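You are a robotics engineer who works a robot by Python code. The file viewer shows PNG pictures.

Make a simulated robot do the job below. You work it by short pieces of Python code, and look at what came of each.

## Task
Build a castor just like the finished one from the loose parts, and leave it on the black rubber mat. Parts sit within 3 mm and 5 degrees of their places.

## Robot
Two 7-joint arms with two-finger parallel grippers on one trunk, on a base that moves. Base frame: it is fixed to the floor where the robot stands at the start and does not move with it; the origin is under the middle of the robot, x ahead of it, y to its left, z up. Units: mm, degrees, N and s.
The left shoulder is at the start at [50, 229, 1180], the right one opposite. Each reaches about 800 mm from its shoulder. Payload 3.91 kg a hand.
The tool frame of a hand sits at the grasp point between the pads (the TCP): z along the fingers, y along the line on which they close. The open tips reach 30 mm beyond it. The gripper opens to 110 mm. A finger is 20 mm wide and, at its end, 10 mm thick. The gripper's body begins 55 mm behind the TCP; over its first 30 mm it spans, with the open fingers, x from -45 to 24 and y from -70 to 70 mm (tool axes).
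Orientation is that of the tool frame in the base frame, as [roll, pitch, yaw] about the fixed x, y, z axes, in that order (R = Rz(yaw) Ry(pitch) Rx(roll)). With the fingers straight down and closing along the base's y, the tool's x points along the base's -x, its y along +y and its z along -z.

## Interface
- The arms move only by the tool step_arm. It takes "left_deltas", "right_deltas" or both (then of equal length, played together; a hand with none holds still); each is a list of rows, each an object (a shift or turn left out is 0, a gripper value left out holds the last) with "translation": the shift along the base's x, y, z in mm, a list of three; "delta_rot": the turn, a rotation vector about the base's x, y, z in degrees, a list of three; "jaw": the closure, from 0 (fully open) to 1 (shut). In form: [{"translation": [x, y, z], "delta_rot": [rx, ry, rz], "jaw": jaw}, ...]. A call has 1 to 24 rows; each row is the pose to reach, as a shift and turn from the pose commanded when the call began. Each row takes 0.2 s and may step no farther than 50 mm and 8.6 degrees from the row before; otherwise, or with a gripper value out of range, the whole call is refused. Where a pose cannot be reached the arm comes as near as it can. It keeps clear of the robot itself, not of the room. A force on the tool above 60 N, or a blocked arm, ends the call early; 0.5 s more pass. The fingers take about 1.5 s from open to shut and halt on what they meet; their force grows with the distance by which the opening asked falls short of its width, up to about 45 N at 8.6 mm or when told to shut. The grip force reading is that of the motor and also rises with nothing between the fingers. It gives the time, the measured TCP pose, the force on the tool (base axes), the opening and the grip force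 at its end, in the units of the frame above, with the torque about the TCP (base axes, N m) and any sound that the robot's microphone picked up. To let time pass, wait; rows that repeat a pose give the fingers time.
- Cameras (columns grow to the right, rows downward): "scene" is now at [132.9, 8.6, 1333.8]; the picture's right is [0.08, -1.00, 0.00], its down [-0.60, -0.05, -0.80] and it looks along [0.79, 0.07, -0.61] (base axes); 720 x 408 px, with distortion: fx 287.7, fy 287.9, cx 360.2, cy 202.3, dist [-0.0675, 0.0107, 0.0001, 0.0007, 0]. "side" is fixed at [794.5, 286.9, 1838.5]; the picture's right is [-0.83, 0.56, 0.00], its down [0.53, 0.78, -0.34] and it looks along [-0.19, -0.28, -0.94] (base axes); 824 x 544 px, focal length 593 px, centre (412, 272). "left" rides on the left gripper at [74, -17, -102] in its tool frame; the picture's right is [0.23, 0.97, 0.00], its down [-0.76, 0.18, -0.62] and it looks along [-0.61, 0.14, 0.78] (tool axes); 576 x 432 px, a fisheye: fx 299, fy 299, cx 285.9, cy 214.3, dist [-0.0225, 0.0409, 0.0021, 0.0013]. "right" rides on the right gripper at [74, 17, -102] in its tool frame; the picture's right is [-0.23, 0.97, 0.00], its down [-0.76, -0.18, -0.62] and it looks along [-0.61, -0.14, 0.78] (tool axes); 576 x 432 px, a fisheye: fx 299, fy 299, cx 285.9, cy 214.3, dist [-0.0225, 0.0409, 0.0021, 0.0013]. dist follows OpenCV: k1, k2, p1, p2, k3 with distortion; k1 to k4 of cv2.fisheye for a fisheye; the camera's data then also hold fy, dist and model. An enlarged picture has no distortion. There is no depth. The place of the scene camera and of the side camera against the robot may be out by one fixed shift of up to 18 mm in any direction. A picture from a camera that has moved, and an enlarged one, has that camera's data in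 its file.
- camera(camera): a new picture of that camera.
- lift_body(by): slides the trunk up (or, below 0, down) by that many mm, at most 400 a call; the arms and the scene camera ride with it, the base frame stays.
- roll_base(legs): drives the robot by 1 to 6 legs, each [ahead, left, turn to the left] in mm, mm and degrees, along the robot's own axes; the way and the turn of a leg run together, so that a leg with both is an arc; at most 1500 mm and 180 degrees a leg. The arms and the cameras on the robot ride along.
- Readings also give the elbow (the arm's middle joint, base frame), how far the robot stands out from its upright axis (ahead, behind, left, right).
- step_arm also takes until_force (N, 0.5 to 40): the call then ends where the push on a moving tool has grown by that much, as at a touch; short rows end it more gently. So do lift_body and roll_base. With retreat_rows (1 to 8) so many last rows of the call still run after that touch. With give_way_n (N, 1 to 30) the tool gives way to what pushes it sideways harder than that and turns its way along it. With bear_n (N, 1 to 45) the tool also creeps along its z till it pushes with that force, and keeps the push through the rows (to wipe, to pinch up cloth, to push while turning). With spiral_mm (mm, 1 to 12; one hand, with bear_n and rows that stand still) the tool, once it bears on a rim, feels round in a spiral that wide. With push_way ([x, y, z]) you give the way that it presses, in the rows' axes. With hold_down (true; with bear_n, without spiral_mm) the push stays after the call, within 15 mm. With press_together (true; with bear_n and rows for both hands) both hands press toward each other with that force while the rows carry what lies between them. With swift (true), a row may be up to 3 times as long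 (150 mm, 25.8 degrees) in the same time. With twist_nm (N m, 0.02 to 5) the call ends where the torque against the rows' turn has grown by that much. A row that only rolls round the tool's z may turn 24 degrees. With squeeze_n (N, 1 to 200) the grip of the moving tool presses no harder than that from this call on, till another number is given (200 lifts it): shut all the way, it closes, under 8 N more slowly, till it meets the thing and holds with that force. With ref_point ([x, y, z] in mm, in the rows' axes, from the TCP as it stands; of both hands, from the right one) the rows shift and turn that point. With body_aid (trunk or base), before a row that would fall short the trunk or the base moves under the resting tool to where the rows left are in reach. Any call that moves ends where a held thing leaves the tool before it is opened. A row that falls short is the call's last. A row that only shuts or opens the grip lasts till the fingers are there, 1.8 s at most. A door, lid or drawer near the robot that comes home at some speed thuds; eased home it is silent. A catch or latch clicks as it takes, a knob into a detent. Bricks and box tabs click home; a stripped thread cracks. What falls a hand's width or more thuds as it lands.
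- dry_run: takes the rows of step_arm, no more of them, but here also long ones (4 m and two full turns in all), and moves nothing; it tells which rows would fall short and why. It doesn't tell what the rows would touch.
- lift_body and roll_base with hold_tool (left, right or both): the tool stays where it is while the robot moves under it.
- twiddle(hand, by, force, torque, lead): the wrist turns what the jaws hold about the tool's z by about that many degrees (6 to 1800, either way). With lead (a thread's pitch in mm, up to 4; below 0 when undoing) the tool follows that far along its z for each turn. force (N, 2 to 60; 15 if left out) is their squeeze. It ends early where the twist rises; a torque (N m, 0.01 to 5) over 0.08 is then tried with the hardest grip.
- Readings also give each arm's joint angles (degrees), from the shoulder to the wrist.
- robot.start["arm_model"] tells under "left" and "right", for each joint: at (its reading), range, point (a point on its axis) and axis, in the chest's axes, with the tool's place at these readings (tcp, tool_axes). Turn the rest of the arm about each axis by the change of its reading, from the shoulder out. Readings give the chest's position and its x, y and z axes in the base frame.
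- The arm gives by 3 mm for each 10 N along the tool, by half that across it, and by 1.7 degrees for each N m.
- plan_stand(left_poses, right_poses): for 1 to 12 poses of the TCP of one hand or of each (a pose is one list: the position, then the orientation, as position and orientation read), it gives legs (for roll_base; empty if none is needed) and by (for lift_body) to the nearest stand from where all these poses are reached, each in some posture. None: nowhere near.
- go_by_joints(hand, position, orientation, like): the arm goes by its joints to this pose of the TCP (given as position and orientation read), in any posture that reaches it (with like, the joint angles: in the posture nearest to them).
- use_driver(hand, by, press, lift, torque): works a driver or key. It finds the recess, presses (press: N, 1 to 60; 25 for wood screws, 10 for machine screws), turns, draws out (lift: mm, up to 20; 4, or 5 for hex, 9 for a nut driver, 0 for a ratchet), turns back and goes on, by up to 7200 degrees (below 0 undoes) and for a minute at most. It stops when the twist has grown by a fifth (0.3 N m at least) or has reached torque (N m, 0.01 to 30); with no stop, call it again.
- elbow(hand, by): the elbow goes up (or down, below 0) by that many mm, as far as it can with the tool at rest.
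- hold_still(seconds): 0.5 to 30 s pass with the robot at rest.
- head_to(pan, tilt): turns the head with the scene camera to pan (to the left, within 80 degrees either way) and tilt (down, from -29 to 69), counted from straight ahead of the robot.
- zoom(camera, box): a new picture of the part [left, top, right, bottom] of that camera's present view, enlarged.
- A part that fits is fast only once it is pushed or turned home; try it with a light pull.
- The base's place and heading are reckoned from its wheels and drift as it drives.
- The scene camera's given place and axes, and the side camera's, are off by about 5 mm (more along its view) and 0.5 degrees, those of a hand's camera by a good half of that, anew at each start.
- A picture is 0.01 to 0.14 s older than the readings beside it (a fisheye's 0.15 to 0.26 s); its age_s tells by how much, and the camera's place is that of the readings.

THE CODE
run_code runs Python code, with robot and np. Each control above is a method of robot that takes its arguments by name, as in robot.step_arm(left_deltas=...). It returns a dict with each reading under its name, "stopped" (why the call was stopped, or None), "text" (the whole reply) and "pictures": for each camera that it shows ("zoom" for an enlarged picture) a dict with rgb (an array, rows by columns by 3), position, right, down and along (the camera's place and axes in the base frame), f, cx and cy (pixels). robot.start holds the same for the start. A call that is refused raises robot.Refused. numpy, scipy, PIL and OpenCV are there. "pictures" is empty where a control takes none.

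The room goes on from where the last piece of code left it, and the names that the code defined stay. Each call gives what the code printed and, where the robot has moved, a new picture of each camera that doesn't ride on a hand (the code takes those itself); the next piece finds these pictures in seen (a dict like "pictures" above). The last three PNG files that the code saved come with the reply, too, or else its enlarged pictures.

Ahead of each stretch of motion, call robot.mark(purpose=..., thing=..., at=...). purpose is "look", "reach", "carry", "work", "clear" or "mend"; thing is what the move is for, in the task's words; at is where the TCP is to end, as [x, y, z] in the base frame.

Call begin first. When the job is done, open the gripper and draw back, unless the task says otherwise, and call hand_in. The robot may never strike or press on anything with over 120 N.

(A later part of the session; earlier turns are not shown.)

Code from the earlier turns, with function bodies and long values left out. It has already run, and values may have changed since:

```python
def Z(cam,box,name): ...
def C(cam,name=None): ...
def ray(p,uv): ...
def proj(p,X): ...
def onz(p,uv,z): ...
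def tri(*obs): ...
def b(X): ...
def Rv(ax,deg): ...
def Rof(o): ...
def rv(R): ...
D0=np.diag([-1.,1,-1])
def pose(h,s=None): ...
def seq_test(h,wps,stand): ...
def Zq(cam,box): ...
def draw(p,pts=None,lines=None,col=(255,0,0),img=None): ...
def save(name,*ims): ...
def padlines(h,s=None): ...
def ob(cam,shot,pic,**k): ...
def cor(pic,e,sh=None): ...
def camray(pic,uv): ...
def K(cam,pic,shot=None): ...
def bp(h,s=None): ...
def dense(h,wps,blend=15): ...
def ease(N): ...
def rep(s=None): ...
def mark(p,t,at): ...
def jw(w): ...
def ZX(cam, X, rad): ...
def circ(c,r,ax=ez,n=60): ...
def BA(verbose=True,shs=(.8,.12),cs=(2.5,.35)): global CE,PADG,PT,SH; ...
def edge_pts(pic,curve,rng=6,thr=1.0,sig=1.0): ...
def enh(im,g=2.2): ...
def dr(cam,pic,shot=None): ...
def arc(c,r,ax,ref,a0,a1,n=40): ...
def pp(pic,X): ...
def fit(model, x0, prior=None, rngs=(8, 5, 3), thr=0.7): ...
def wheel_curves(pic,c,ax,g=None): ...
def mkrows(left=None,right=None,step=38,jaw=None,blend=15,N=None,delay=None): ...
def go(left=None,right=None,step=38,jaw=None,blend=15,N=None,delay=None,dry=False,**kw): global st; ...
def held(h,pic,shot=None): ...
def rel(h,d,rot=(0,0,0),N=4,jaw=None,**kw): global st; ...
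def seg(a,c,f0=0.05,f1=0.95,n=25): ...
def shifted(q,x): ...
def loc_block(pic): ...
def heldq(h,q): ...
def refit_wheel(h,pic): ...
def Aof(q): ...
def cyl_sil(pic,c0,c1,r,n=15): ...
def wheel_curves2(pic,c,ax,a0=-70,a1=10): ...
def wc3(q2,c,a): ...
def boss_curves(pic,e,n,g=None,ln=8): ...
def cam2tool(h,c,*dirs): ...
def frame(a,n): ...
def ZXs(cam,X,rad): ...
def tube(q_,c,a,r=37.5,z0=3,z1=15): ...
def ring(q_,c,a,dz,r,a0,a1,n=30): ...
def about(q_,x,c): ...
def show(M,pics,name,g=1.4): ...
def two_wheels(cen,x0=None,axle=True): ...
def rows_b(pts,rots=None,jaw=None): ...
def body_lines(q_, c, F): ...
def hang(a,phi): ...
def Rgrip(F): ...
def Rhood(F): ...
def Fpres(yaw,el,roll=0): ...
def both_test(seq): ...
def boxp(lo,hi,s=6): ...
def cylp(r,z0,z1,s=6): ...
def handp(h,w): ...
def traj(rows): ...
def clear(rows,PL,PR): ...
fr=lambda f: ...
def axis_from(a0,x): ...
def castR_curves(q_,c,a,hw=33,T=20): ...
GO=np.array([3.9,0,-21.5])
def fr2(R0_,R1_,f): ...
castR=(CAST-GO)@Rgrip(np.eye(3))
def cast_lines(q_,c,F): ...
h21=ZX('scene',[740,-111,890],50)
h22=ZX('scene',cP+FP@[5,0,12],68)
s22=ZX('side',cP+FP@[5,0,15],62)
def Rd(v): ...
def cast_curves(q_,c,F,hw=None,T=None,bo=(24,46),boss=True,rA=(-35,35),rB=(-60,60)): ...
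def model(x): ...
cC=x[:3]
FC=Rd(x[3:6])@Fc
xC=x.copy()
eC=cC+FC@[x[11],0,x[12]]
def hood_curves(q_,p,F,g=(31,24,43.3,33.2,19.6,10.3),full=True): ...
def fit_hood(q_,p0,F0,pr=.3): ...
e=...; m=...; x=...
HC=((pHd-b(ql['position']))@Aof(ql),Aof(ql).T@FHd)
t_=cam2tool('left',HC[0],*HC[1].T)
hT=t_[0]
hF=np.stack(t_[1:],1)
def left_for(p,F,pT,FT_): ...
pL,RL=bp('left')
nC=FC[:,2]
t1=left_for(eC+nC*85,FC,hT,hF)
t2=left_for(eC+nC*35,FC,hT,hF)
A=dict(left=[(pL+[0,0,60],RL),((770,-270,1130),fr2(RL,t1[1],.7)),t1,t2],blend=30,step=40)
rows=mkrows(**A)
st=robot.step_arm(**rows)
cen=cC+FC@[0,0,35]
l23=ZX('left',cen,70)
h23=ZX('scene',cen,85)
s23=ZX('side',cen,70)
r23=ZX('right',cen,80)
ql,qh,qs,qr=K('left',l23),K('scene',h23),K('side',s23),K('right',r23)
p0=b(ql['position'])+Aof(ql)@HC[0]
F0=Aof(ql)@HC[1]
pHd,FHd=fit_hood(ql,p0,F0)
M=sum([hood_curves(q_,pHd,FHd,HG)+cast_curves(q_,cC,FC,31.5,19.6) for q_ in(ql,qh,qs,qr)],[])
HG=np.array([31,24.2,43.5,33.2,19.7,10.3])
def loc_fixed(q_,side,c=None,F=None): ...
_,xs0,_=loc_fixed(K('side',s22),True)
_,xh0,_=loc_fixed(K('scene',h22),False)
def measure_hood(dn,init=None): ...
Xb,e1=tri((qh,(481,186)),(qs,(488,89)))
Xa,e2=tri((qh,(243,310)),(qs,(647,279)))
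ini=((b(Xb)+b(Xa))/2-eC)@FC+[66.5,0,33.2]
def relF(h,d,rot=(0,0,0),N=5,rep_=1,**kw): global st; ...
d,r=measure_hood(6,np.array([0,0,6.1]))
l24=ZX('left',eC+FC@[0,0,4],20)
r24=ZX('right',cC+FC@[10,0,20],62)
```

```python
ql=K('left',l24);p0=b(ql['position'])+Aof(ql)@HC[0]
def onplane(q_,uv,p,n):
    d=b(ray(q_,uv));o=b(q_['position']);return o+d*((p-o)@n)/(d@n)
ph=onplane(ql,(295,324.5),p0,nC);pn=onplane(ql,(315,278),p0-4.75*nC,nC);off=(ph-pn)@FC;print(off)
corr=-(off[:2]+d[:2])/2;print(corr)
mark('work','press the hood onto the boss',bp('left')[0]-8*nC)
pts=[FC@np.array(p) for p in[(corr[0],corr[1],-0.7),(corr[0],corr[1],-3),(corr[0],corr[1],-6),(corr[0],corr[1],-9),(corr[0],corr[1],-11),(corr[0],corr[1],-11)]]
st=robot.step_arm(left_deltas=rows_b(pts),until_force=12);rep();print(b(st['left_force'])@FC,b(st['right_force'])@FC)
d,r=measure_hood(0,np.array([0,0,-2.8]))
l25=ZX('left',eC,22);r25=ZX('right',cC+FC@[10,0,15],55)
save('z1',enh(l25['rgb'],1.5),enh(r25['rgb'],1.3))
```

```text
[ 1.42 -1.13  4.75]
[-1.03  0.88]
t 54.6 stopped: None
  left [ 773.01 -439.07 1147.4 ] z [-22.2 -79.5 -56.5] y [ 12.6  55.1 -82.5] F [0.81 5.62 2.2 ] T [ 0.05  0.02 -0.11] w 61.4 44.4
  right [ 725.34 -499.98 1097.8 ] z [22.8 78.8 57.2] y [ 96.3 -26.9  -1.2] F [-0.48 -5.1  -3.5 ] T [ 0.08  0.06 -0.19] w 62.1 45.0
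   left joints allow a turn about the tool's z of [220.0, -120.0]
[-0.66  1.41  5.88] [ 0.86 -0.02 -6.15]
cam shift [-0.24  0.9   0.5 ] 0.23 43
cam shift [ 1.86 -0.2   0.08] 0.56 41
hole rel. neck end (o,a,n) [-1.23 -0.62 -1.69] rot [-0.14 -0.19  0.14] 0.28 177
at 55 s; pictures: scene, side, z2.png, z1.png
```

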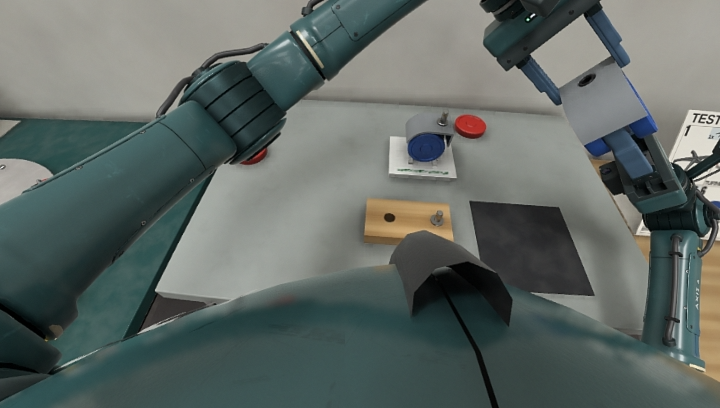

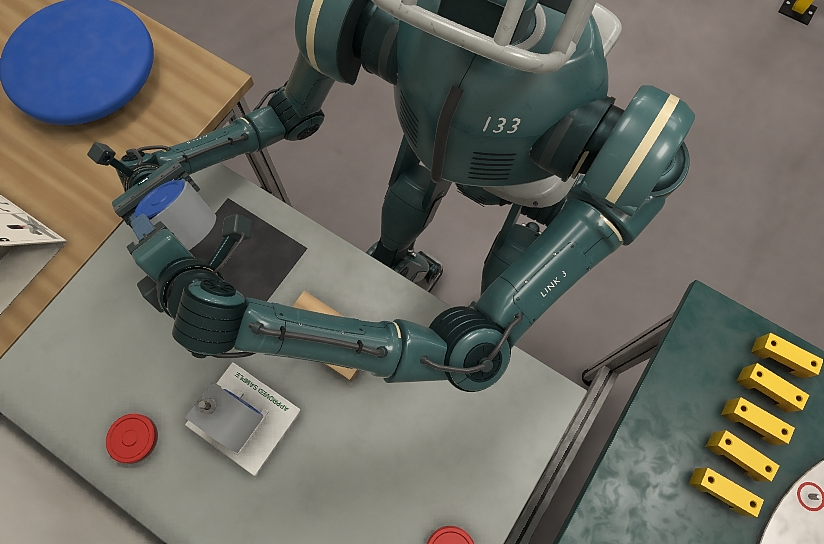

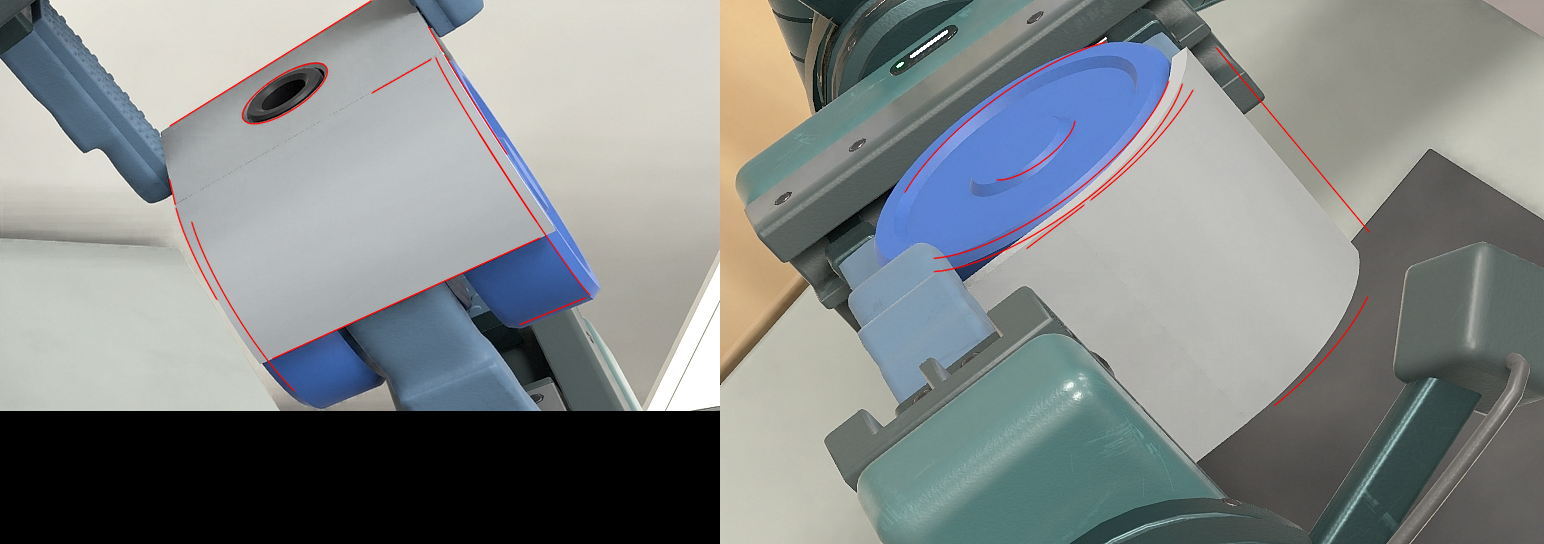

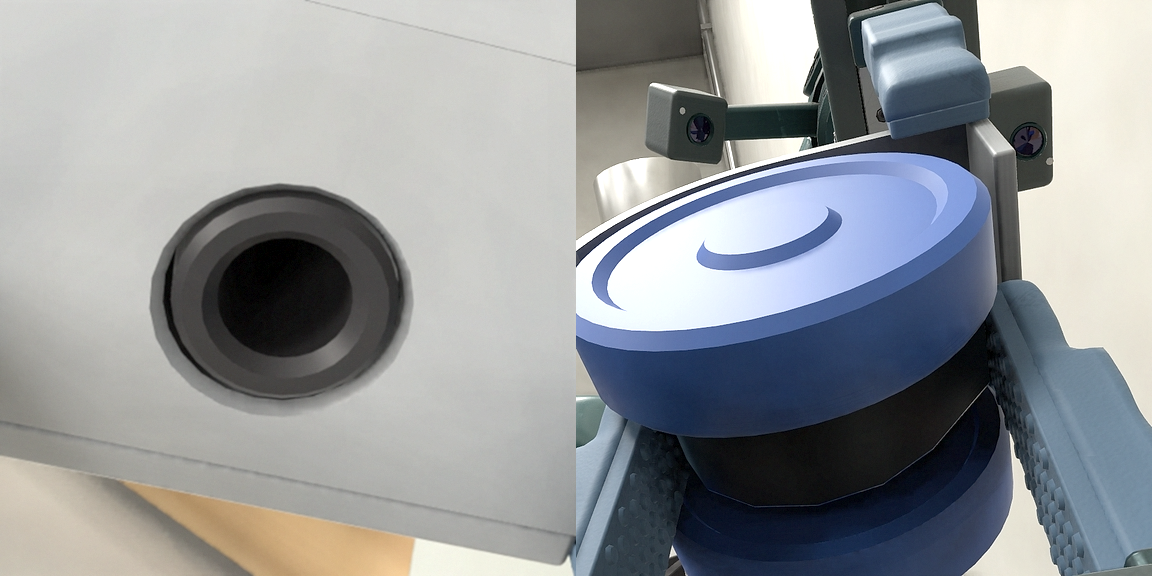

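```python
ra_=ZX('right',cC+FC@[38,-10,8],22);rb_=ZX('right',cC+FC@[28,-30,32],24)
sa_=ZX('side',cC+FC@[28,-30,28],25);ha_=ZX('scene',cC+FC@[-38,-10,8],25);hb_=ZX('scene',eC-2*nC,18)
save('z1',enh(ra_['rgb'],1.6),enh(rb_['rgb'],1.3))
save('z2',enh(sa_['rgb'],1.4),enh(ha_['rgb'],1.4))
hs_=ZX('scene',[910,-340,965],22)
save('z3',enh(hb_['rgb'],1.4),enh(hs_['rgb'],1.4))
```

```text
at 55 s; pictures: z1.png, z2.png, z3.png
```

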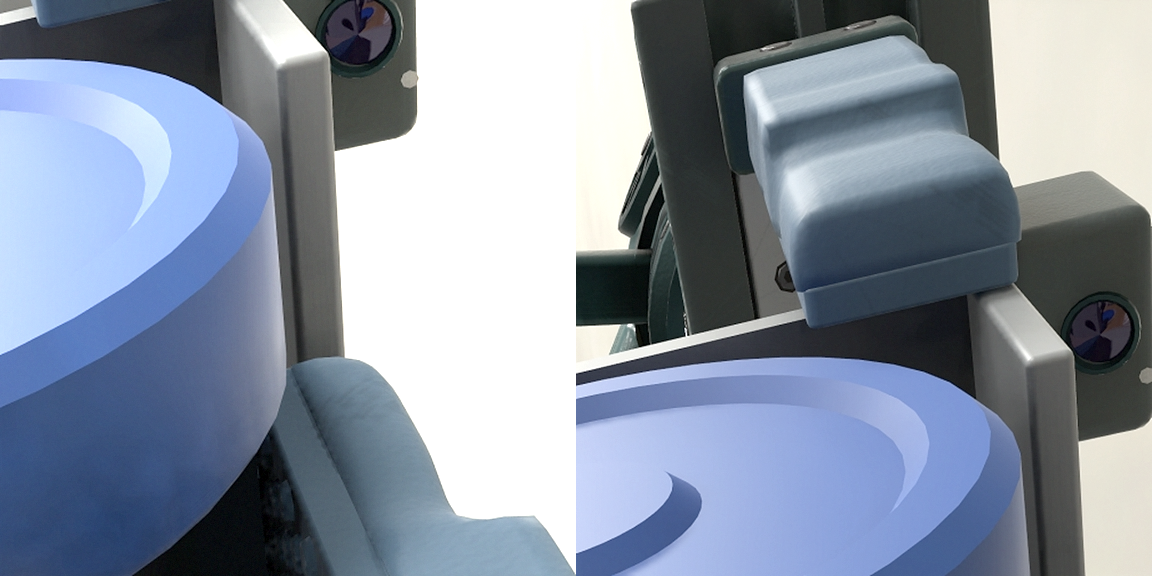

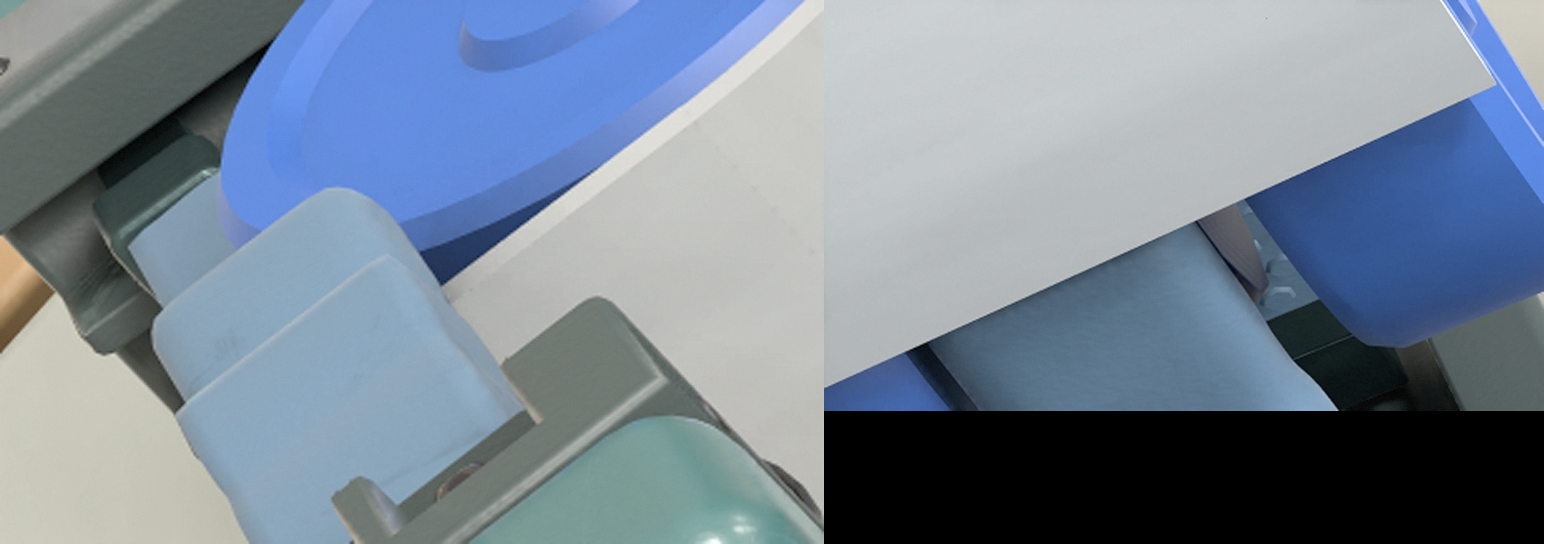

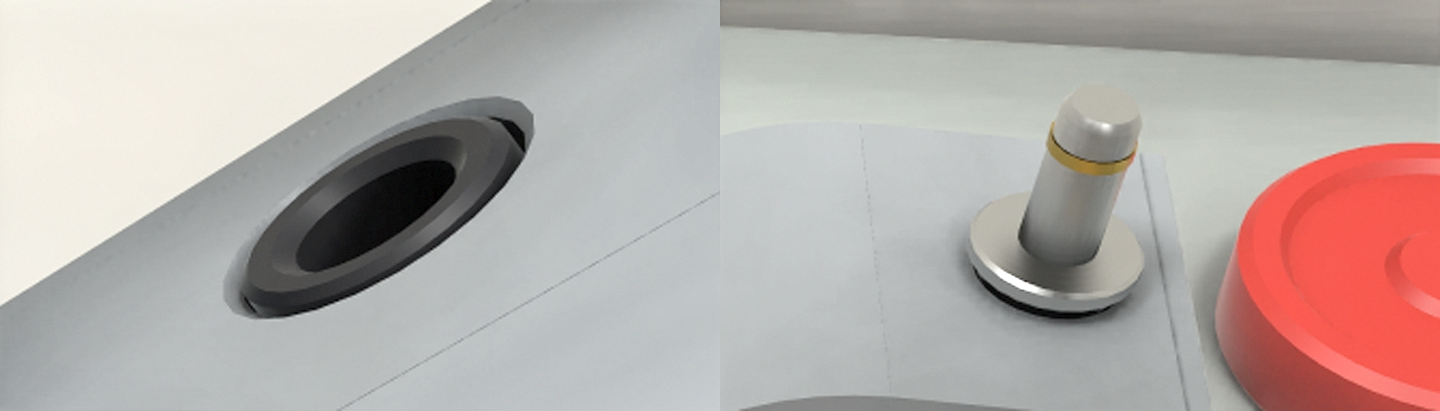

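```python
qh=K('scene',h22);qs=shifted(K('side',s22),np.r_[xC[6:9],0,0,0])
for a,c in(((438,255),(494,147)),((345,293),(539,207))):
    X,e=tri((qh,a),(qs,c));print('rear fingertip',(b(X)-cC)@FC,e)
print('front fingertip',(onplane(qs,(288,397),cC+10*FC[:,1],FC[:,1])-cC)@FC)
def toolray(h,pic,uv):
    o,d=cam2tool(h,np.zeros(3),camray(pic,uv));return o,d
qr=K('right',r25);pR,RR=bp('right');Fc=RR@Rgrip(np.eye(3)).T
x,e,m=fit(lambda x:castR_curves(qr,x[:3],axis_from(Fc[:,1],x[3:5]),31.5,19.3)[:6],np.r_[b(qr['position'])+RR@(np.array([0,-3.9,22])-cam2tool('right',np.zeros(3))[0]),0,0],prior=np.r_[3,3,3,.3,.3],rngs=(10,8,6,4,2),thr=0.7)
ct,at_=cam2tool('right',(x[:3]-b(qr['position']))@Aof(qr),axis_from(Fc[:,1],x[3:5])@Aof(qr));print('castor in tool',ct,at_*100,e,m)
for n_,pic,uv,xp in(('plate outer',ra_,(331,51),31+ct[0]),('plate inner',ra_,(278,68),31+ct[0]),('right pad',ra_,(288,368),9.65),('left pad rear',rb_,(232,329),31.3+ct[0]),('left pad front',rb_,(441,283),31.3+ct[0])):
    o,d=toolray('right',pic,uv);X=o+d*(xp-o[0])/d[0];print(n_,X,'o,n',X[1]-ct[1],X[2]-ct[2])
show(castR_curves(qr,x[:3],axis_from(Fc[:,1],x[3:5]),31.5,19.3),(r25,),'z1')
```

```text
rear fingertip [-28.02  -7.43   7.48] [1.1, 1.1]
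rear fingertip [-26.8   10.26   7.57] [0.1, 0.1]
front fingertip [38.22 10.    7.57]
castor in tool [ 1.38 -3.96 22.72] [-99.99  -0.9    1.4 ] 0.31095544879029874 88
plate outer [32.38 40.63 31.55] o,n 44.59290038151789 8.83921781343119
plate inner [32.38 36.57 30.51] o,n 40.528980978545334 7.799249287702764
right pad [ 9.65 35.21 28.53] o,n 39.17267106792649 5.813968351863679
left pad rear [32.68 20.74 55.64] o,n 24.695483462302807 32.9234828437628
left pad front [32.68 40.04 53.94] o,n 43.99577219663858 31.227385642456937
at 55 s; pictures: z1.png
```

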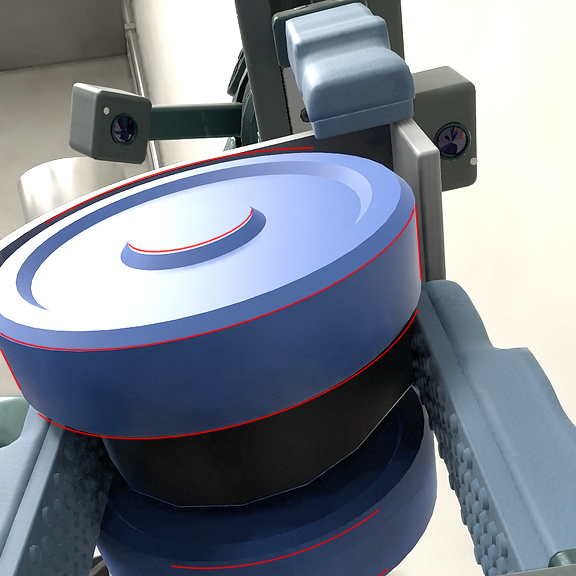

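```python
e_=np.r_[ease(5),1]
st=robot.step_arm(left_deltas=rows_b([-6.5*nC*f for f in e_]),right_deltas=rows_b([6.5*nC*f for f in e_]),until_force=25);rep();print(b(st['left_force'])@FC,b(st['right_force'])@FC,b(st['left_wrist_torque'])@FC,b(st['right_wrist_torque'])@FC)
hb_=ZX('scene',eC-2*nC,18);h26=ZX('scene',cC+FC@[0,0,15],70);r26=ZX('right',cC+FC@[10,0,15],62);s26=ZX('side',cC+FC@[0,0,15],62)
save('z1',enh(hb_['rgb'],1.4),enh(h26['rgb'],1.4))
save('z2',enh(r26['rgb'],1.3),enh(s26['rgb'],1.4))
```

```text
t 56.0 stopped: None
  left [ 774.7  -440.74 1146.6 ] z [-22.4 -79.2 -56.8] y [ 12.4  55.5 -82.3] F [ 3.01 14.88  6.6 ] T [ 0.15  0.09 -0.23] w 61.4 44.9
  right [ 725.62 -499.56 1097.9 ] z [23.6 78.4 57.5] y [ 96.1 -27.6  -1.8] F [ -2.77 -15.09  -8.8 ] T [ 0.13  0.17 -0.36] w 62.1 44.6
   left joints allow a turn about the tool's z of [220.0, -120.0]
   right joints allow a turn about the tool's z of [300.0, -120.0]
   heard snap
[-0.91  3.22 16.21] [  1.23  -1.5  -17.58] [ 0.12  0.26 -0.03] [ 0.08  0.41 -0.04]
at 56 s; pictures: scene, side, z1.png, z2.png
```

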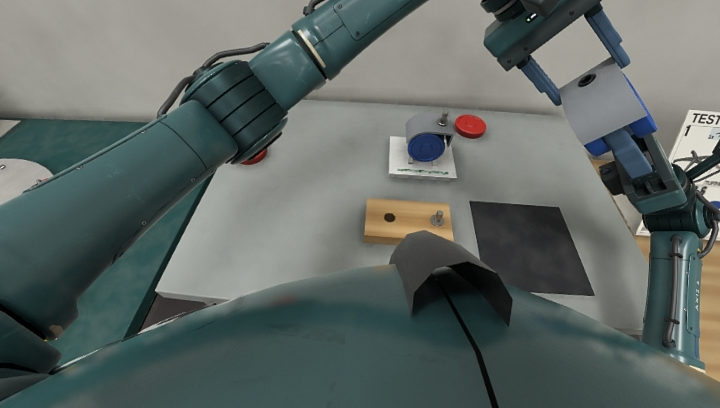

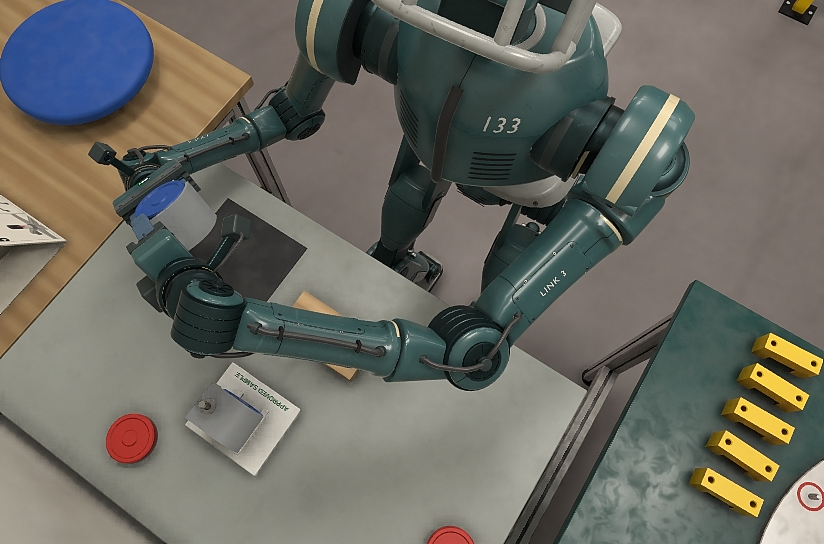

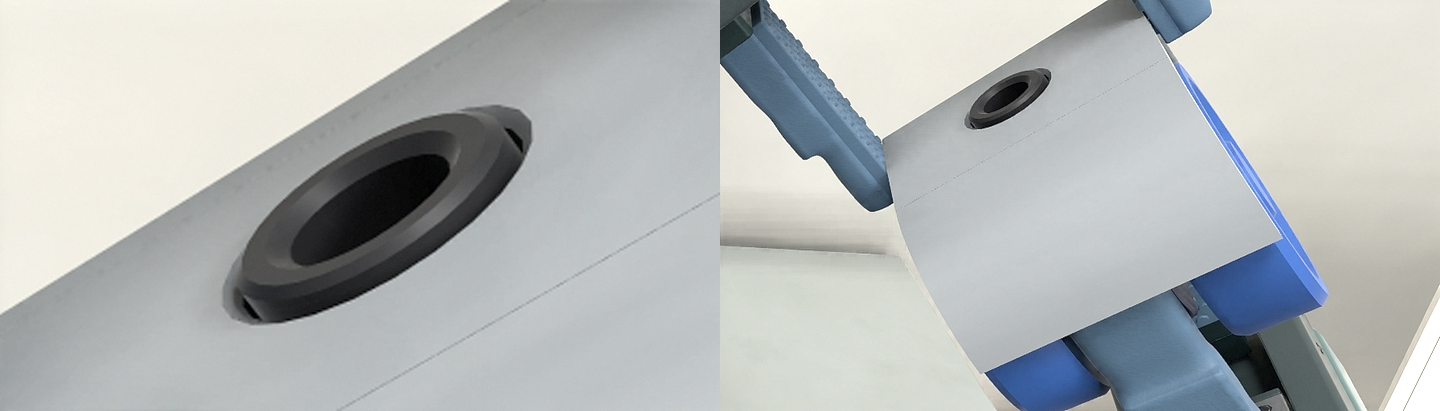

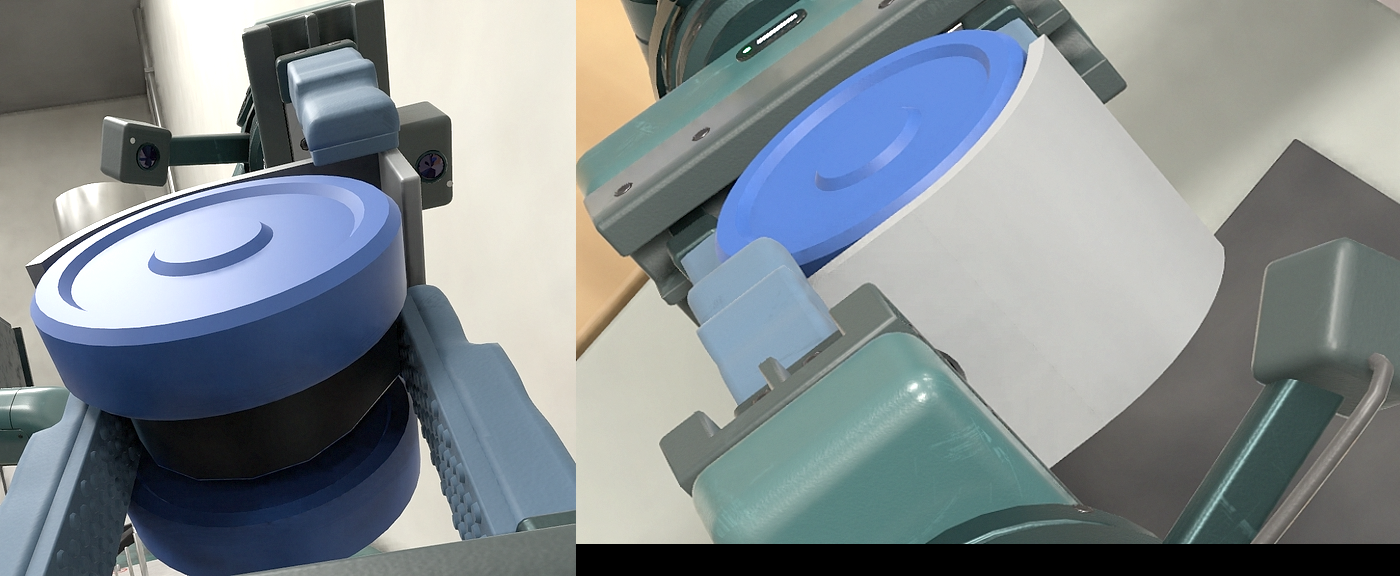

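```python
mark('work','check the hood with a light pull',bp('left')[0]+3*nC)
st=robot.step_arm(left_deltas=rows_b([16*nC*f for f in e_]),right_deltas=rows_b([-9.5*nC*f for f in e_]));rep();fl=b(st['left_force'])@FC;print(fl,b(st['right_force'])@FC)
hb_=ZX('scene',eC-2*nC,18);save('z1',enh(hb_['rgb'],1.4))
gS=np.array([721.5,-324.6,919.5])
pL,RL=bp('left')
hoodR=(boxp((-43,-31,10),(44,31,44),4)-GO)@Rgrip(np.eye(3))
A=dict(left=[(pL+35*nC,RL),((735,-325,1120),fr2(RL,D0,.5)),(gS+[0,0,95],D0),(gS+[0,0,32],D0)],blend=18)
rows=mkrows(**A);clear(rows,handp('left',76),np.vstack([handp('right',62),castR,hoodR]))
```

```text
t 57.3 stopped: None
  left [ 771.25 -437.05 1148.3 ] z [-21.7 -79.6 -56.5] y [ 12.8  55.  -82.5] F [-4.25 -6.36 -6.4 ] T [-0.03 -0.14  0.18] w 61.4 44.5
  right [ 723.46 -496.93 1098.8 ] z [22.4 78.8 57.4] y [ 96.4 -26.7  -0.9] F [4.65 7.06 5.  ] T [ 0.08  0.04 -0.11] w 62.1 44.8
   left joints allow a turn about the tool's z of [220.0, -120.0]
   right joints allow a turn about the tool's z of [300.0, -120.0]
[-2.43  1.17 -9.6 ] [2.66 0.42 9.45]
[(10, 1098, 927), (26, 1105, 927), (30, 1098, 927), (31, 1089, 927), (34, 1081, 927), (36, 1071, 927), (42, 1054, 927), (50, 1034, 927), (32, 1015, 927), (26, 995, 927), (23, 967, 927), (41, 939, 927), (49, 925, 927)]
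at 57 s; pictures: scene, side, z1.png
```

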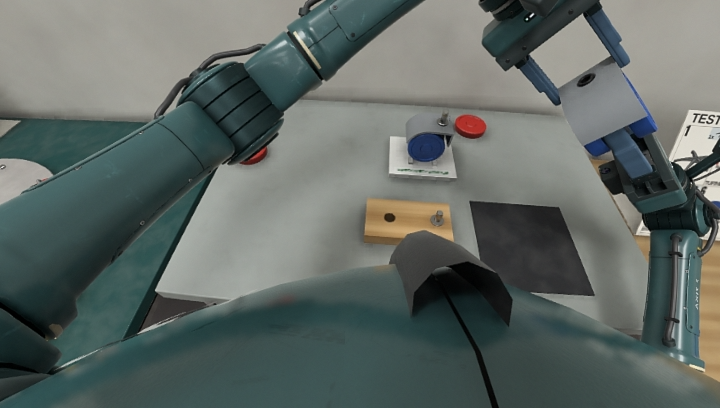

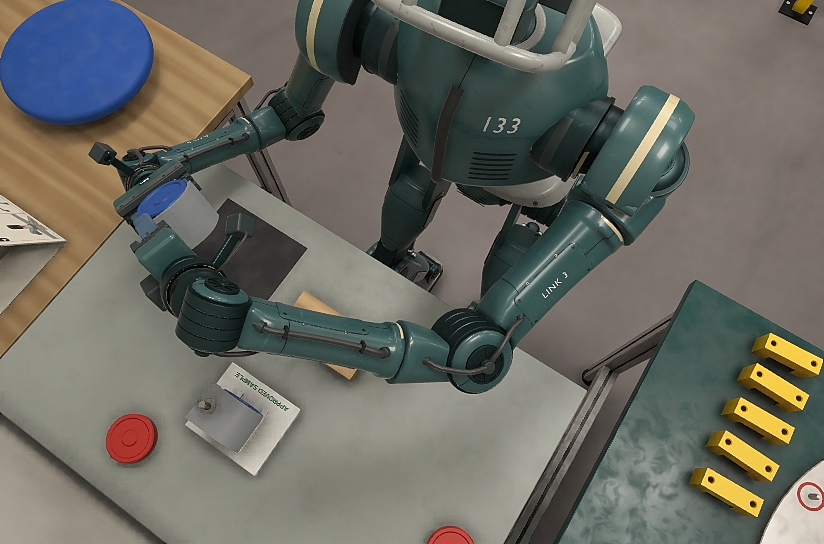

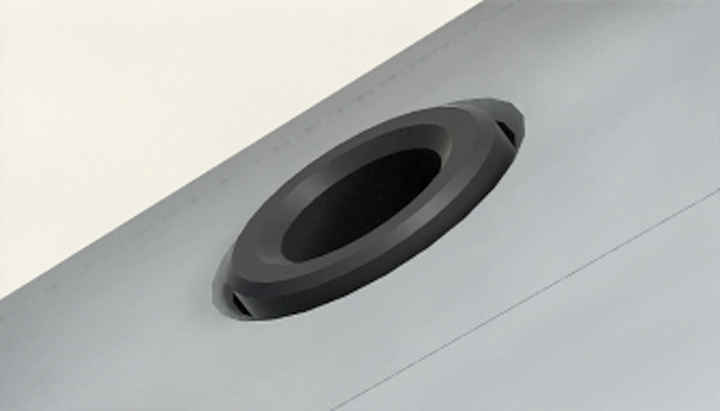

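```python
mark('clear','grey hood',pL+35*nC)
st=robot.step_arm(left_deltas=[dict(jaw=jw(74))]);rep()
pL,RL=bp('left')
A=dict(left=[(pL+35*nC,RL),((738,-318,1120),fr2(RL,D0,.5)),(gS+[0,12,95],fr2(RL,D0,.93)),(gS+[0,0,28],D0)],blend=18)
rows=mkrows(**A)
for r_ in rows['left_deltas'][3:]: r_['jaw']=jw(34)
rows['left_deltas'].append(rows['left_deltas'][-1])
clear(rows,handp('left',74),np.vstack([handp('right',62),castR,hoodR]));print(robot.dry_run(**rows)['text'])
mark('reach','stem',gS)
st=robot.step_arm(**rows);rep()
l27=ZX('left',[721.5,-324.6,900],45);h27=ZX('scene',[721.5,-324.6,910],40)
save('z1',dr('left',l27),dr('scene',h27))
ql=K('left',l27);print(b(ql['position'])-bp('left')[1]@cam2tool('left',np.zeros(3))[0])
h28=ZX('scene',cC+FC@[5,0,12],70);s28=ZX('side',cC+FC@[5,0,15],62)
show(sum([hood_curves(q_,eC-2*nC,FC,HG)+cast_curves(q_,cC,FC,31.5,19.6,boss=False) for q_ in(K('scene',h28),K('side',s28))],[]),(h28,s28),'z2',1.3)
```

```text
t 59.2 stopped: None
  left [ 769.78 -439.57 1146.3 ] z [-21.4 -79.7 -56.5] y [ 12.6  55.1 -82.5] F [ 0.34  0.29 -0.3 ] T [ 0.   -0.04 -0.02] w 74.3 0.0
  right [ 722.66 -500.71 1095.5 ] z [22.1 78.9 57.4] y [ 96.5 -26.4  -0.8] F [-0.23 -0.55 -1.1 ] T [-0.02 -0.02  0.  ] w 62.1 45.1
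   left_mean force [0.39, -0.11, -0.1]
   right_mean force [-0.08, 0.27, -1.15]
   left joints allow a turn about the tool's z of [220.0, -120.0]
[(10, 1097, 924), (27, 1104, 924), (34, 1099, 924), (37, 1090, 924), (42, 1082, 924), (47, 1073, 924), (52, 1057, 924), (63, 1034, 924), (49, 1011, 924), (45, 988, 924), (38, 959, 924), (46, 933, 924), (53, 920, 924), (53, 920, 924)]
every row is in reach
t 62.4 stopped: None
  left [ 725.7  -317.38  951.7 ] z [  -0.7   -0.  -100. ] y [ -0.3 100.   -0. ] F [ 0.91 -0.16 -0.6 ] T [ 0.02  0.   -0.04] w 34.4 0.1
  right [ 722.7  -500.62 1095.6 ] z [22.  79.  57.2] y [ 96.5 -26.2  -0.8] F [-0.44 -0.79  0.2 ] T [-0.03  0.   -0.01] w 62.1 44.8
   left joints allow a turn about the tool's z of [250.0, -90.0]
[ 725.43 -316.77  953.09]
at 62 s; pictures: scene, side, z1.png, z2.png
```

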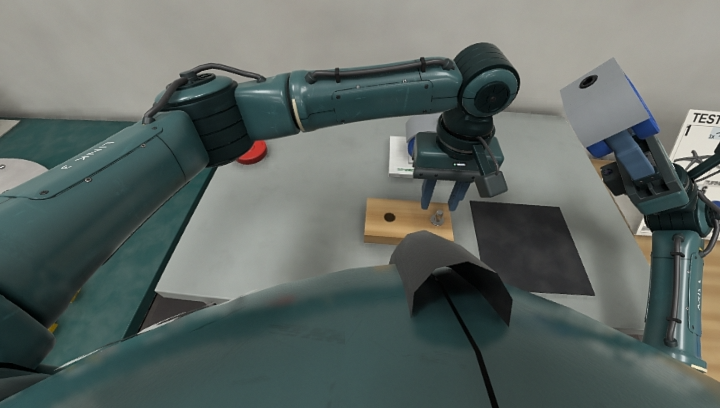

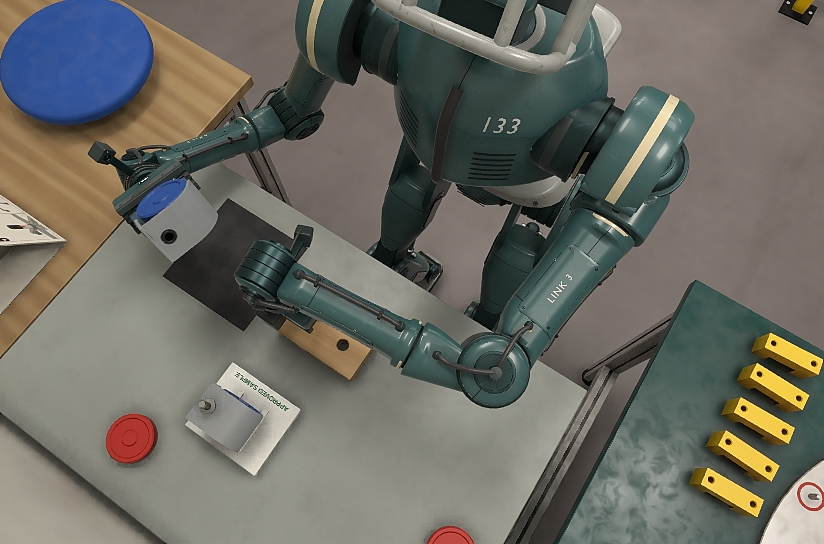

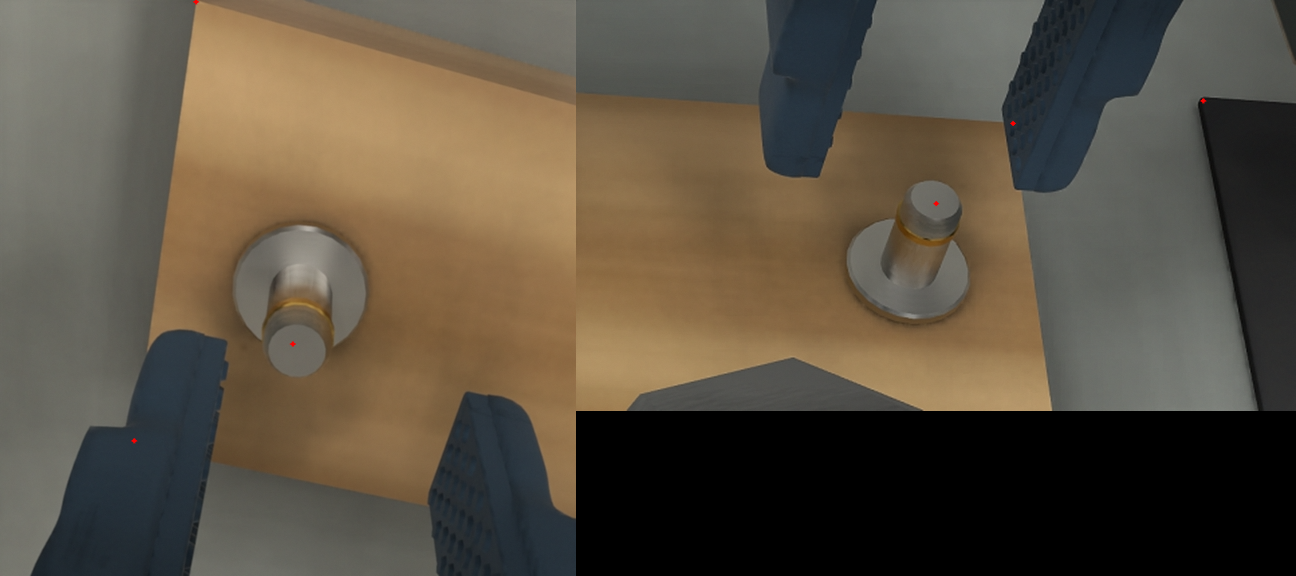

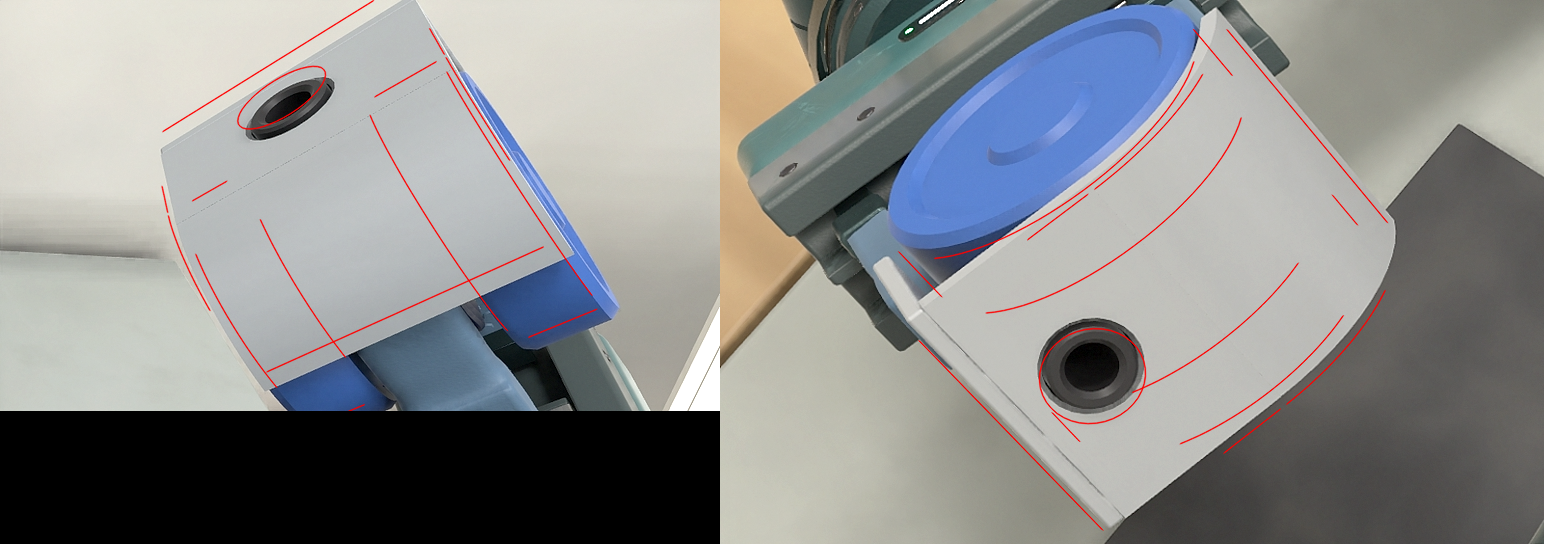

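```python
pts=[(-1.5,-3,-3),(-3.2,-6,-10),(-3.9,-7.2,-19),(-3.9,-7.2,-27),(-3.9,-7.2,-32),(-3.9,-7.2,-32)]
st=robot.step_arm(left_deltas=rows_b(pts));rep()
l29=ZX('left',[721.5,-324.6,900],35);ql=K('left',l29);pc=b(ql['position'])-bp('left')[1]@cam2tool('left',np.zeros(3))[0];print(pc)
pm=(pc+bp('left')[0])/2
if np.linalg.norm(pm[:2]-[721.7,-324.3])<1.8 and abs(st['left_force'][2])<3:
    st=robot.step_arm(left_deltas=[dict(jaw=1)]);rep()
l30=ZX('left',[721.5,-324.6,900],35);h30=ZX('scene',[721.5,-324.6,905],35)
save('z1',dr('left',l29),dr('left',l30),dr('scene',h30))
```

```text
t 63.7 stopped: None
  left [ 721.32 -323.79  920.7 ] z [  -0.7   -0.  -100. ] y [ -0.3 100.   -0. ] F [-0.72  0.08 -0.7 ] T [0.01 0.03 0.  ] w 34.4 0.0
  right [ 722.73 -500.53 1095.5 ] z [22.  79.  57.2] y [ 96.5 -26.2  -0.8] F [ 0.08 -1.12 -1.3 ] T [-0.03 -0.02  0.02] w 62.1 45.1
   left joints allow a turn about the tool's z of [250.0, -90.0]
[ 722.58 -323.93  919.59]
t 64.5 stopped: None
  left [ 721.45 -323.74  920.7 ] z [  -0.9   -0.  -100. ] y [ -0.1 100.    0. ] F [-0.02  0.22 -0.3 ] T [-0.03  0.01 -0.02] w 9.5 44.6
  right [ 722.73 -500.53 1095.6 ] z [22.  79.  57.2] y [ 96.5 -26.2  -0.8] F [ 1.1  0.3 -1. ] T [-0.01 -0.01  0.01] w 62.1 45.3
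   left_mean force [0.18, 0.27, 0.02]
   right_mean force [0.3, 0.01, -1.13]
   left joints allow a turn about the tool's z of [250.0, -90.0]
at 65 s; pictures: scene, side, z1.png
```

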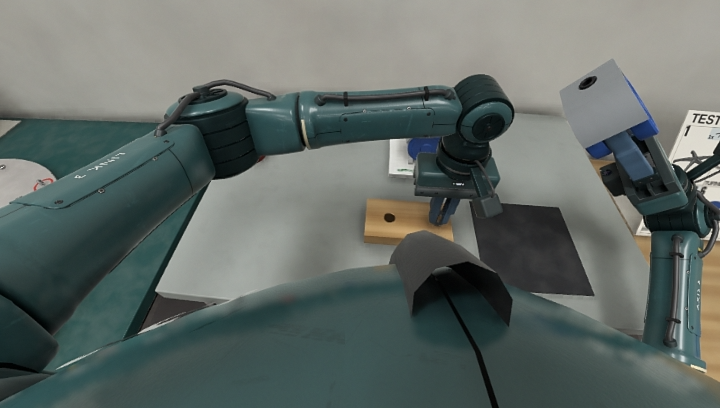

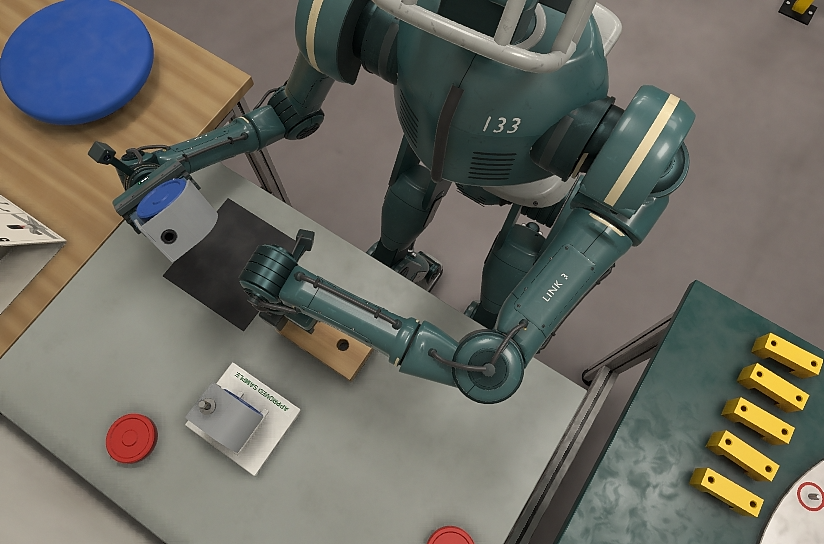

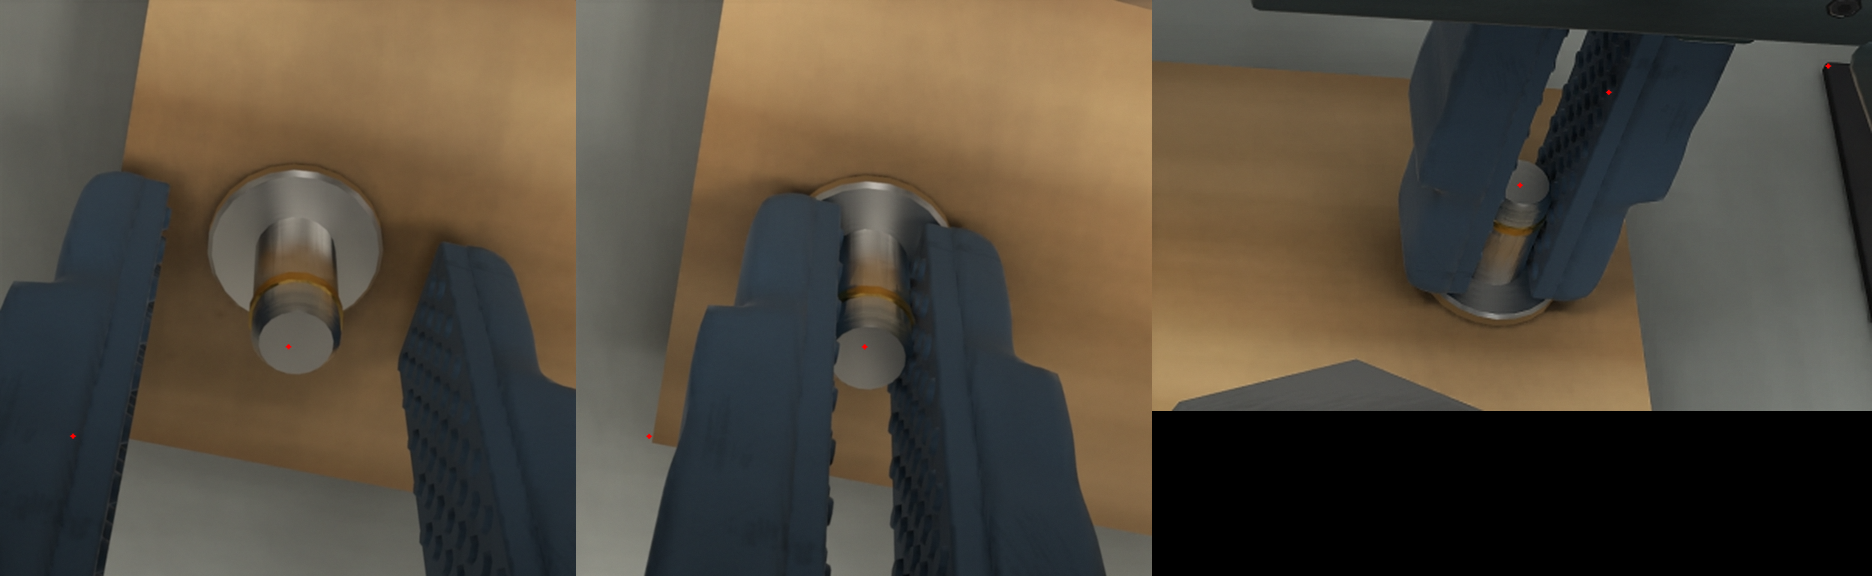

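```python
qh=K('scene',h28);qs=shifted(K('side',s28),np.r_[xC[6:9],0,0,0])
X1,er=tri((qh,(288,105)),(qs,(371,368)));print(b(X1),er,(b(X1)-eC)@FC)
def neck_curves(q_,e,n): return [(q_,circ(e,6.4,n,30)),(q_,circ(e-1.3*n,5.2,n,30))]
def model(x):
    F_=Rd(x[3:6])@FC;q2=shifted(qs,np.r_[x[7:10],0,0,0]);p=x[:3]-x[6]*F_[:,2];c=x[:3]-F_@[24,0,46.1];a=F_[:,1]
    hs=hood_curves(q2,p,F_,HG)
    return hood_curves(qh,p,F_,HG)[:6]+hs[2:5]+neck_curves(qh,x[:3],F_[:,2])[:1]+neck_curves(q2,x[:3],F_[:,2])+ring(qh,c-31.5*a,-a,1.95,37.5,-80,80)+tube(qh,c-31.5*a,-a)+ring(q2,c-31.5*a,-a,0,35.45,130,230)+ring(q2,c-31.5*a,-a,0,11,-70,70,12)
x,e,m=fit(model,np.r_[b(X1),0,0,0,2,0,0,0],prior=np.r_[3,3,3,.3,.3,.3,.2,.3,.3,.3],rngs=(7,5,3,2),thr=0.6);print(x,e,m)
show(model(x),(h28,s28),'z3',1.3)
eC2=x[:3];FC2=Rd(x[3:6]*0.6)@FC;nC2=FC2[:,2]
pL,RL=bp('left');sT=np.array([0,0,33.5]);sF=RL.T
t1=left_for(eC2+nC2*75,FC2,sT,sF);t2=left_for(eC2+nC2*40,FC2,sT,sF)
A=dict(left=[(pL+[0,0,55],RL),(pL+[4,16,110],fr2(RL,t1[1],.08)),((752,-305,1150),fr2(RL,t1[1],.6)),t1,t2],blend=14,step=38)
rows=mkrows(**A);rows['left_deltas'].append(rows['left_deltas'][-1])
clear(rows,np.vstack([handp('left',10),cylp(5,30,59)]),np.vstack([handp('right',62),castR,hoodR]));print([b(r_['translation']) for r_ in rows['left_deltas'][:3]])
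tx=robot.dry_run(**rows)['text'];print(tx);assert 'every row' in tx
mark('carry','stem into the bore of the body',left_for(eC2,FC2,sT,sF)[0])
st=robot.step_arm(**rows);rep()
cen=eC2+nC2*20
l31=ZX('left',cen,32);h31=ZX('scene',cen,42);s31=ZX('side',cen,35);r31=ZX('right',cen+nC2*15,45)
save('z1',enh(l31['rgb'],1.3),enh(r31['rgb'],1.3))
save('z2',enh(h31['rgb'],1.3),enh(s31['rgb'],1.3))
```

```text
[ 758.58 -452.8  1137.7 ] [0.1, 0.1] [-1.24 -0.42 -4.61]
[ 757.27 -450.64 1138.83    0.49   -0.05    0.45    2.6    -2.05   -2.76   -5.82] 0.32442582011778076 334
[(54, 876, 924), (44, 903, 924), (35, 937, 924), (47, 970, 924), (57, 997, 924), (80, 1024, 924), (95, 1051, 924), (94, 1079, 924), (81, 1104, 924), (66, 1122, 924), (59, 1141, 924), (52, 1156, 924), (33, 1151, 924), (19, 1143, 924), (19, 1143, 924)]
[array([ 0.  ,  0.  , 14.03]), array([ 0.09,  0.35, 41.34]), array([ 1.52,  6.08, 75.54])]
every row is in reach
t 68.0 stopped: None
  left [ 772.65 -395.43 1182.5 ] z [-21.8 -78.6 -57.9] y [ 13.   56.5 -81.5] F [-0.56 -0.31 -0.1 ] T [-0.   -0.01  0.  ] w 9.5 45.5
  right [ 722.7  -500.62 1095.6 ] z [22.  79.  57.2] y [ 96.5 -26.2  -0.8] F [-0.23 -0.55 -1.6 ] T [-0.03 -0.01  0.02] w 62.1 44.8
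   left joints allow a turn about the tool's z of [220.0, -120.0]
at 68 s; pictures: scene, side, z3.png, z1.png, z2.png
```

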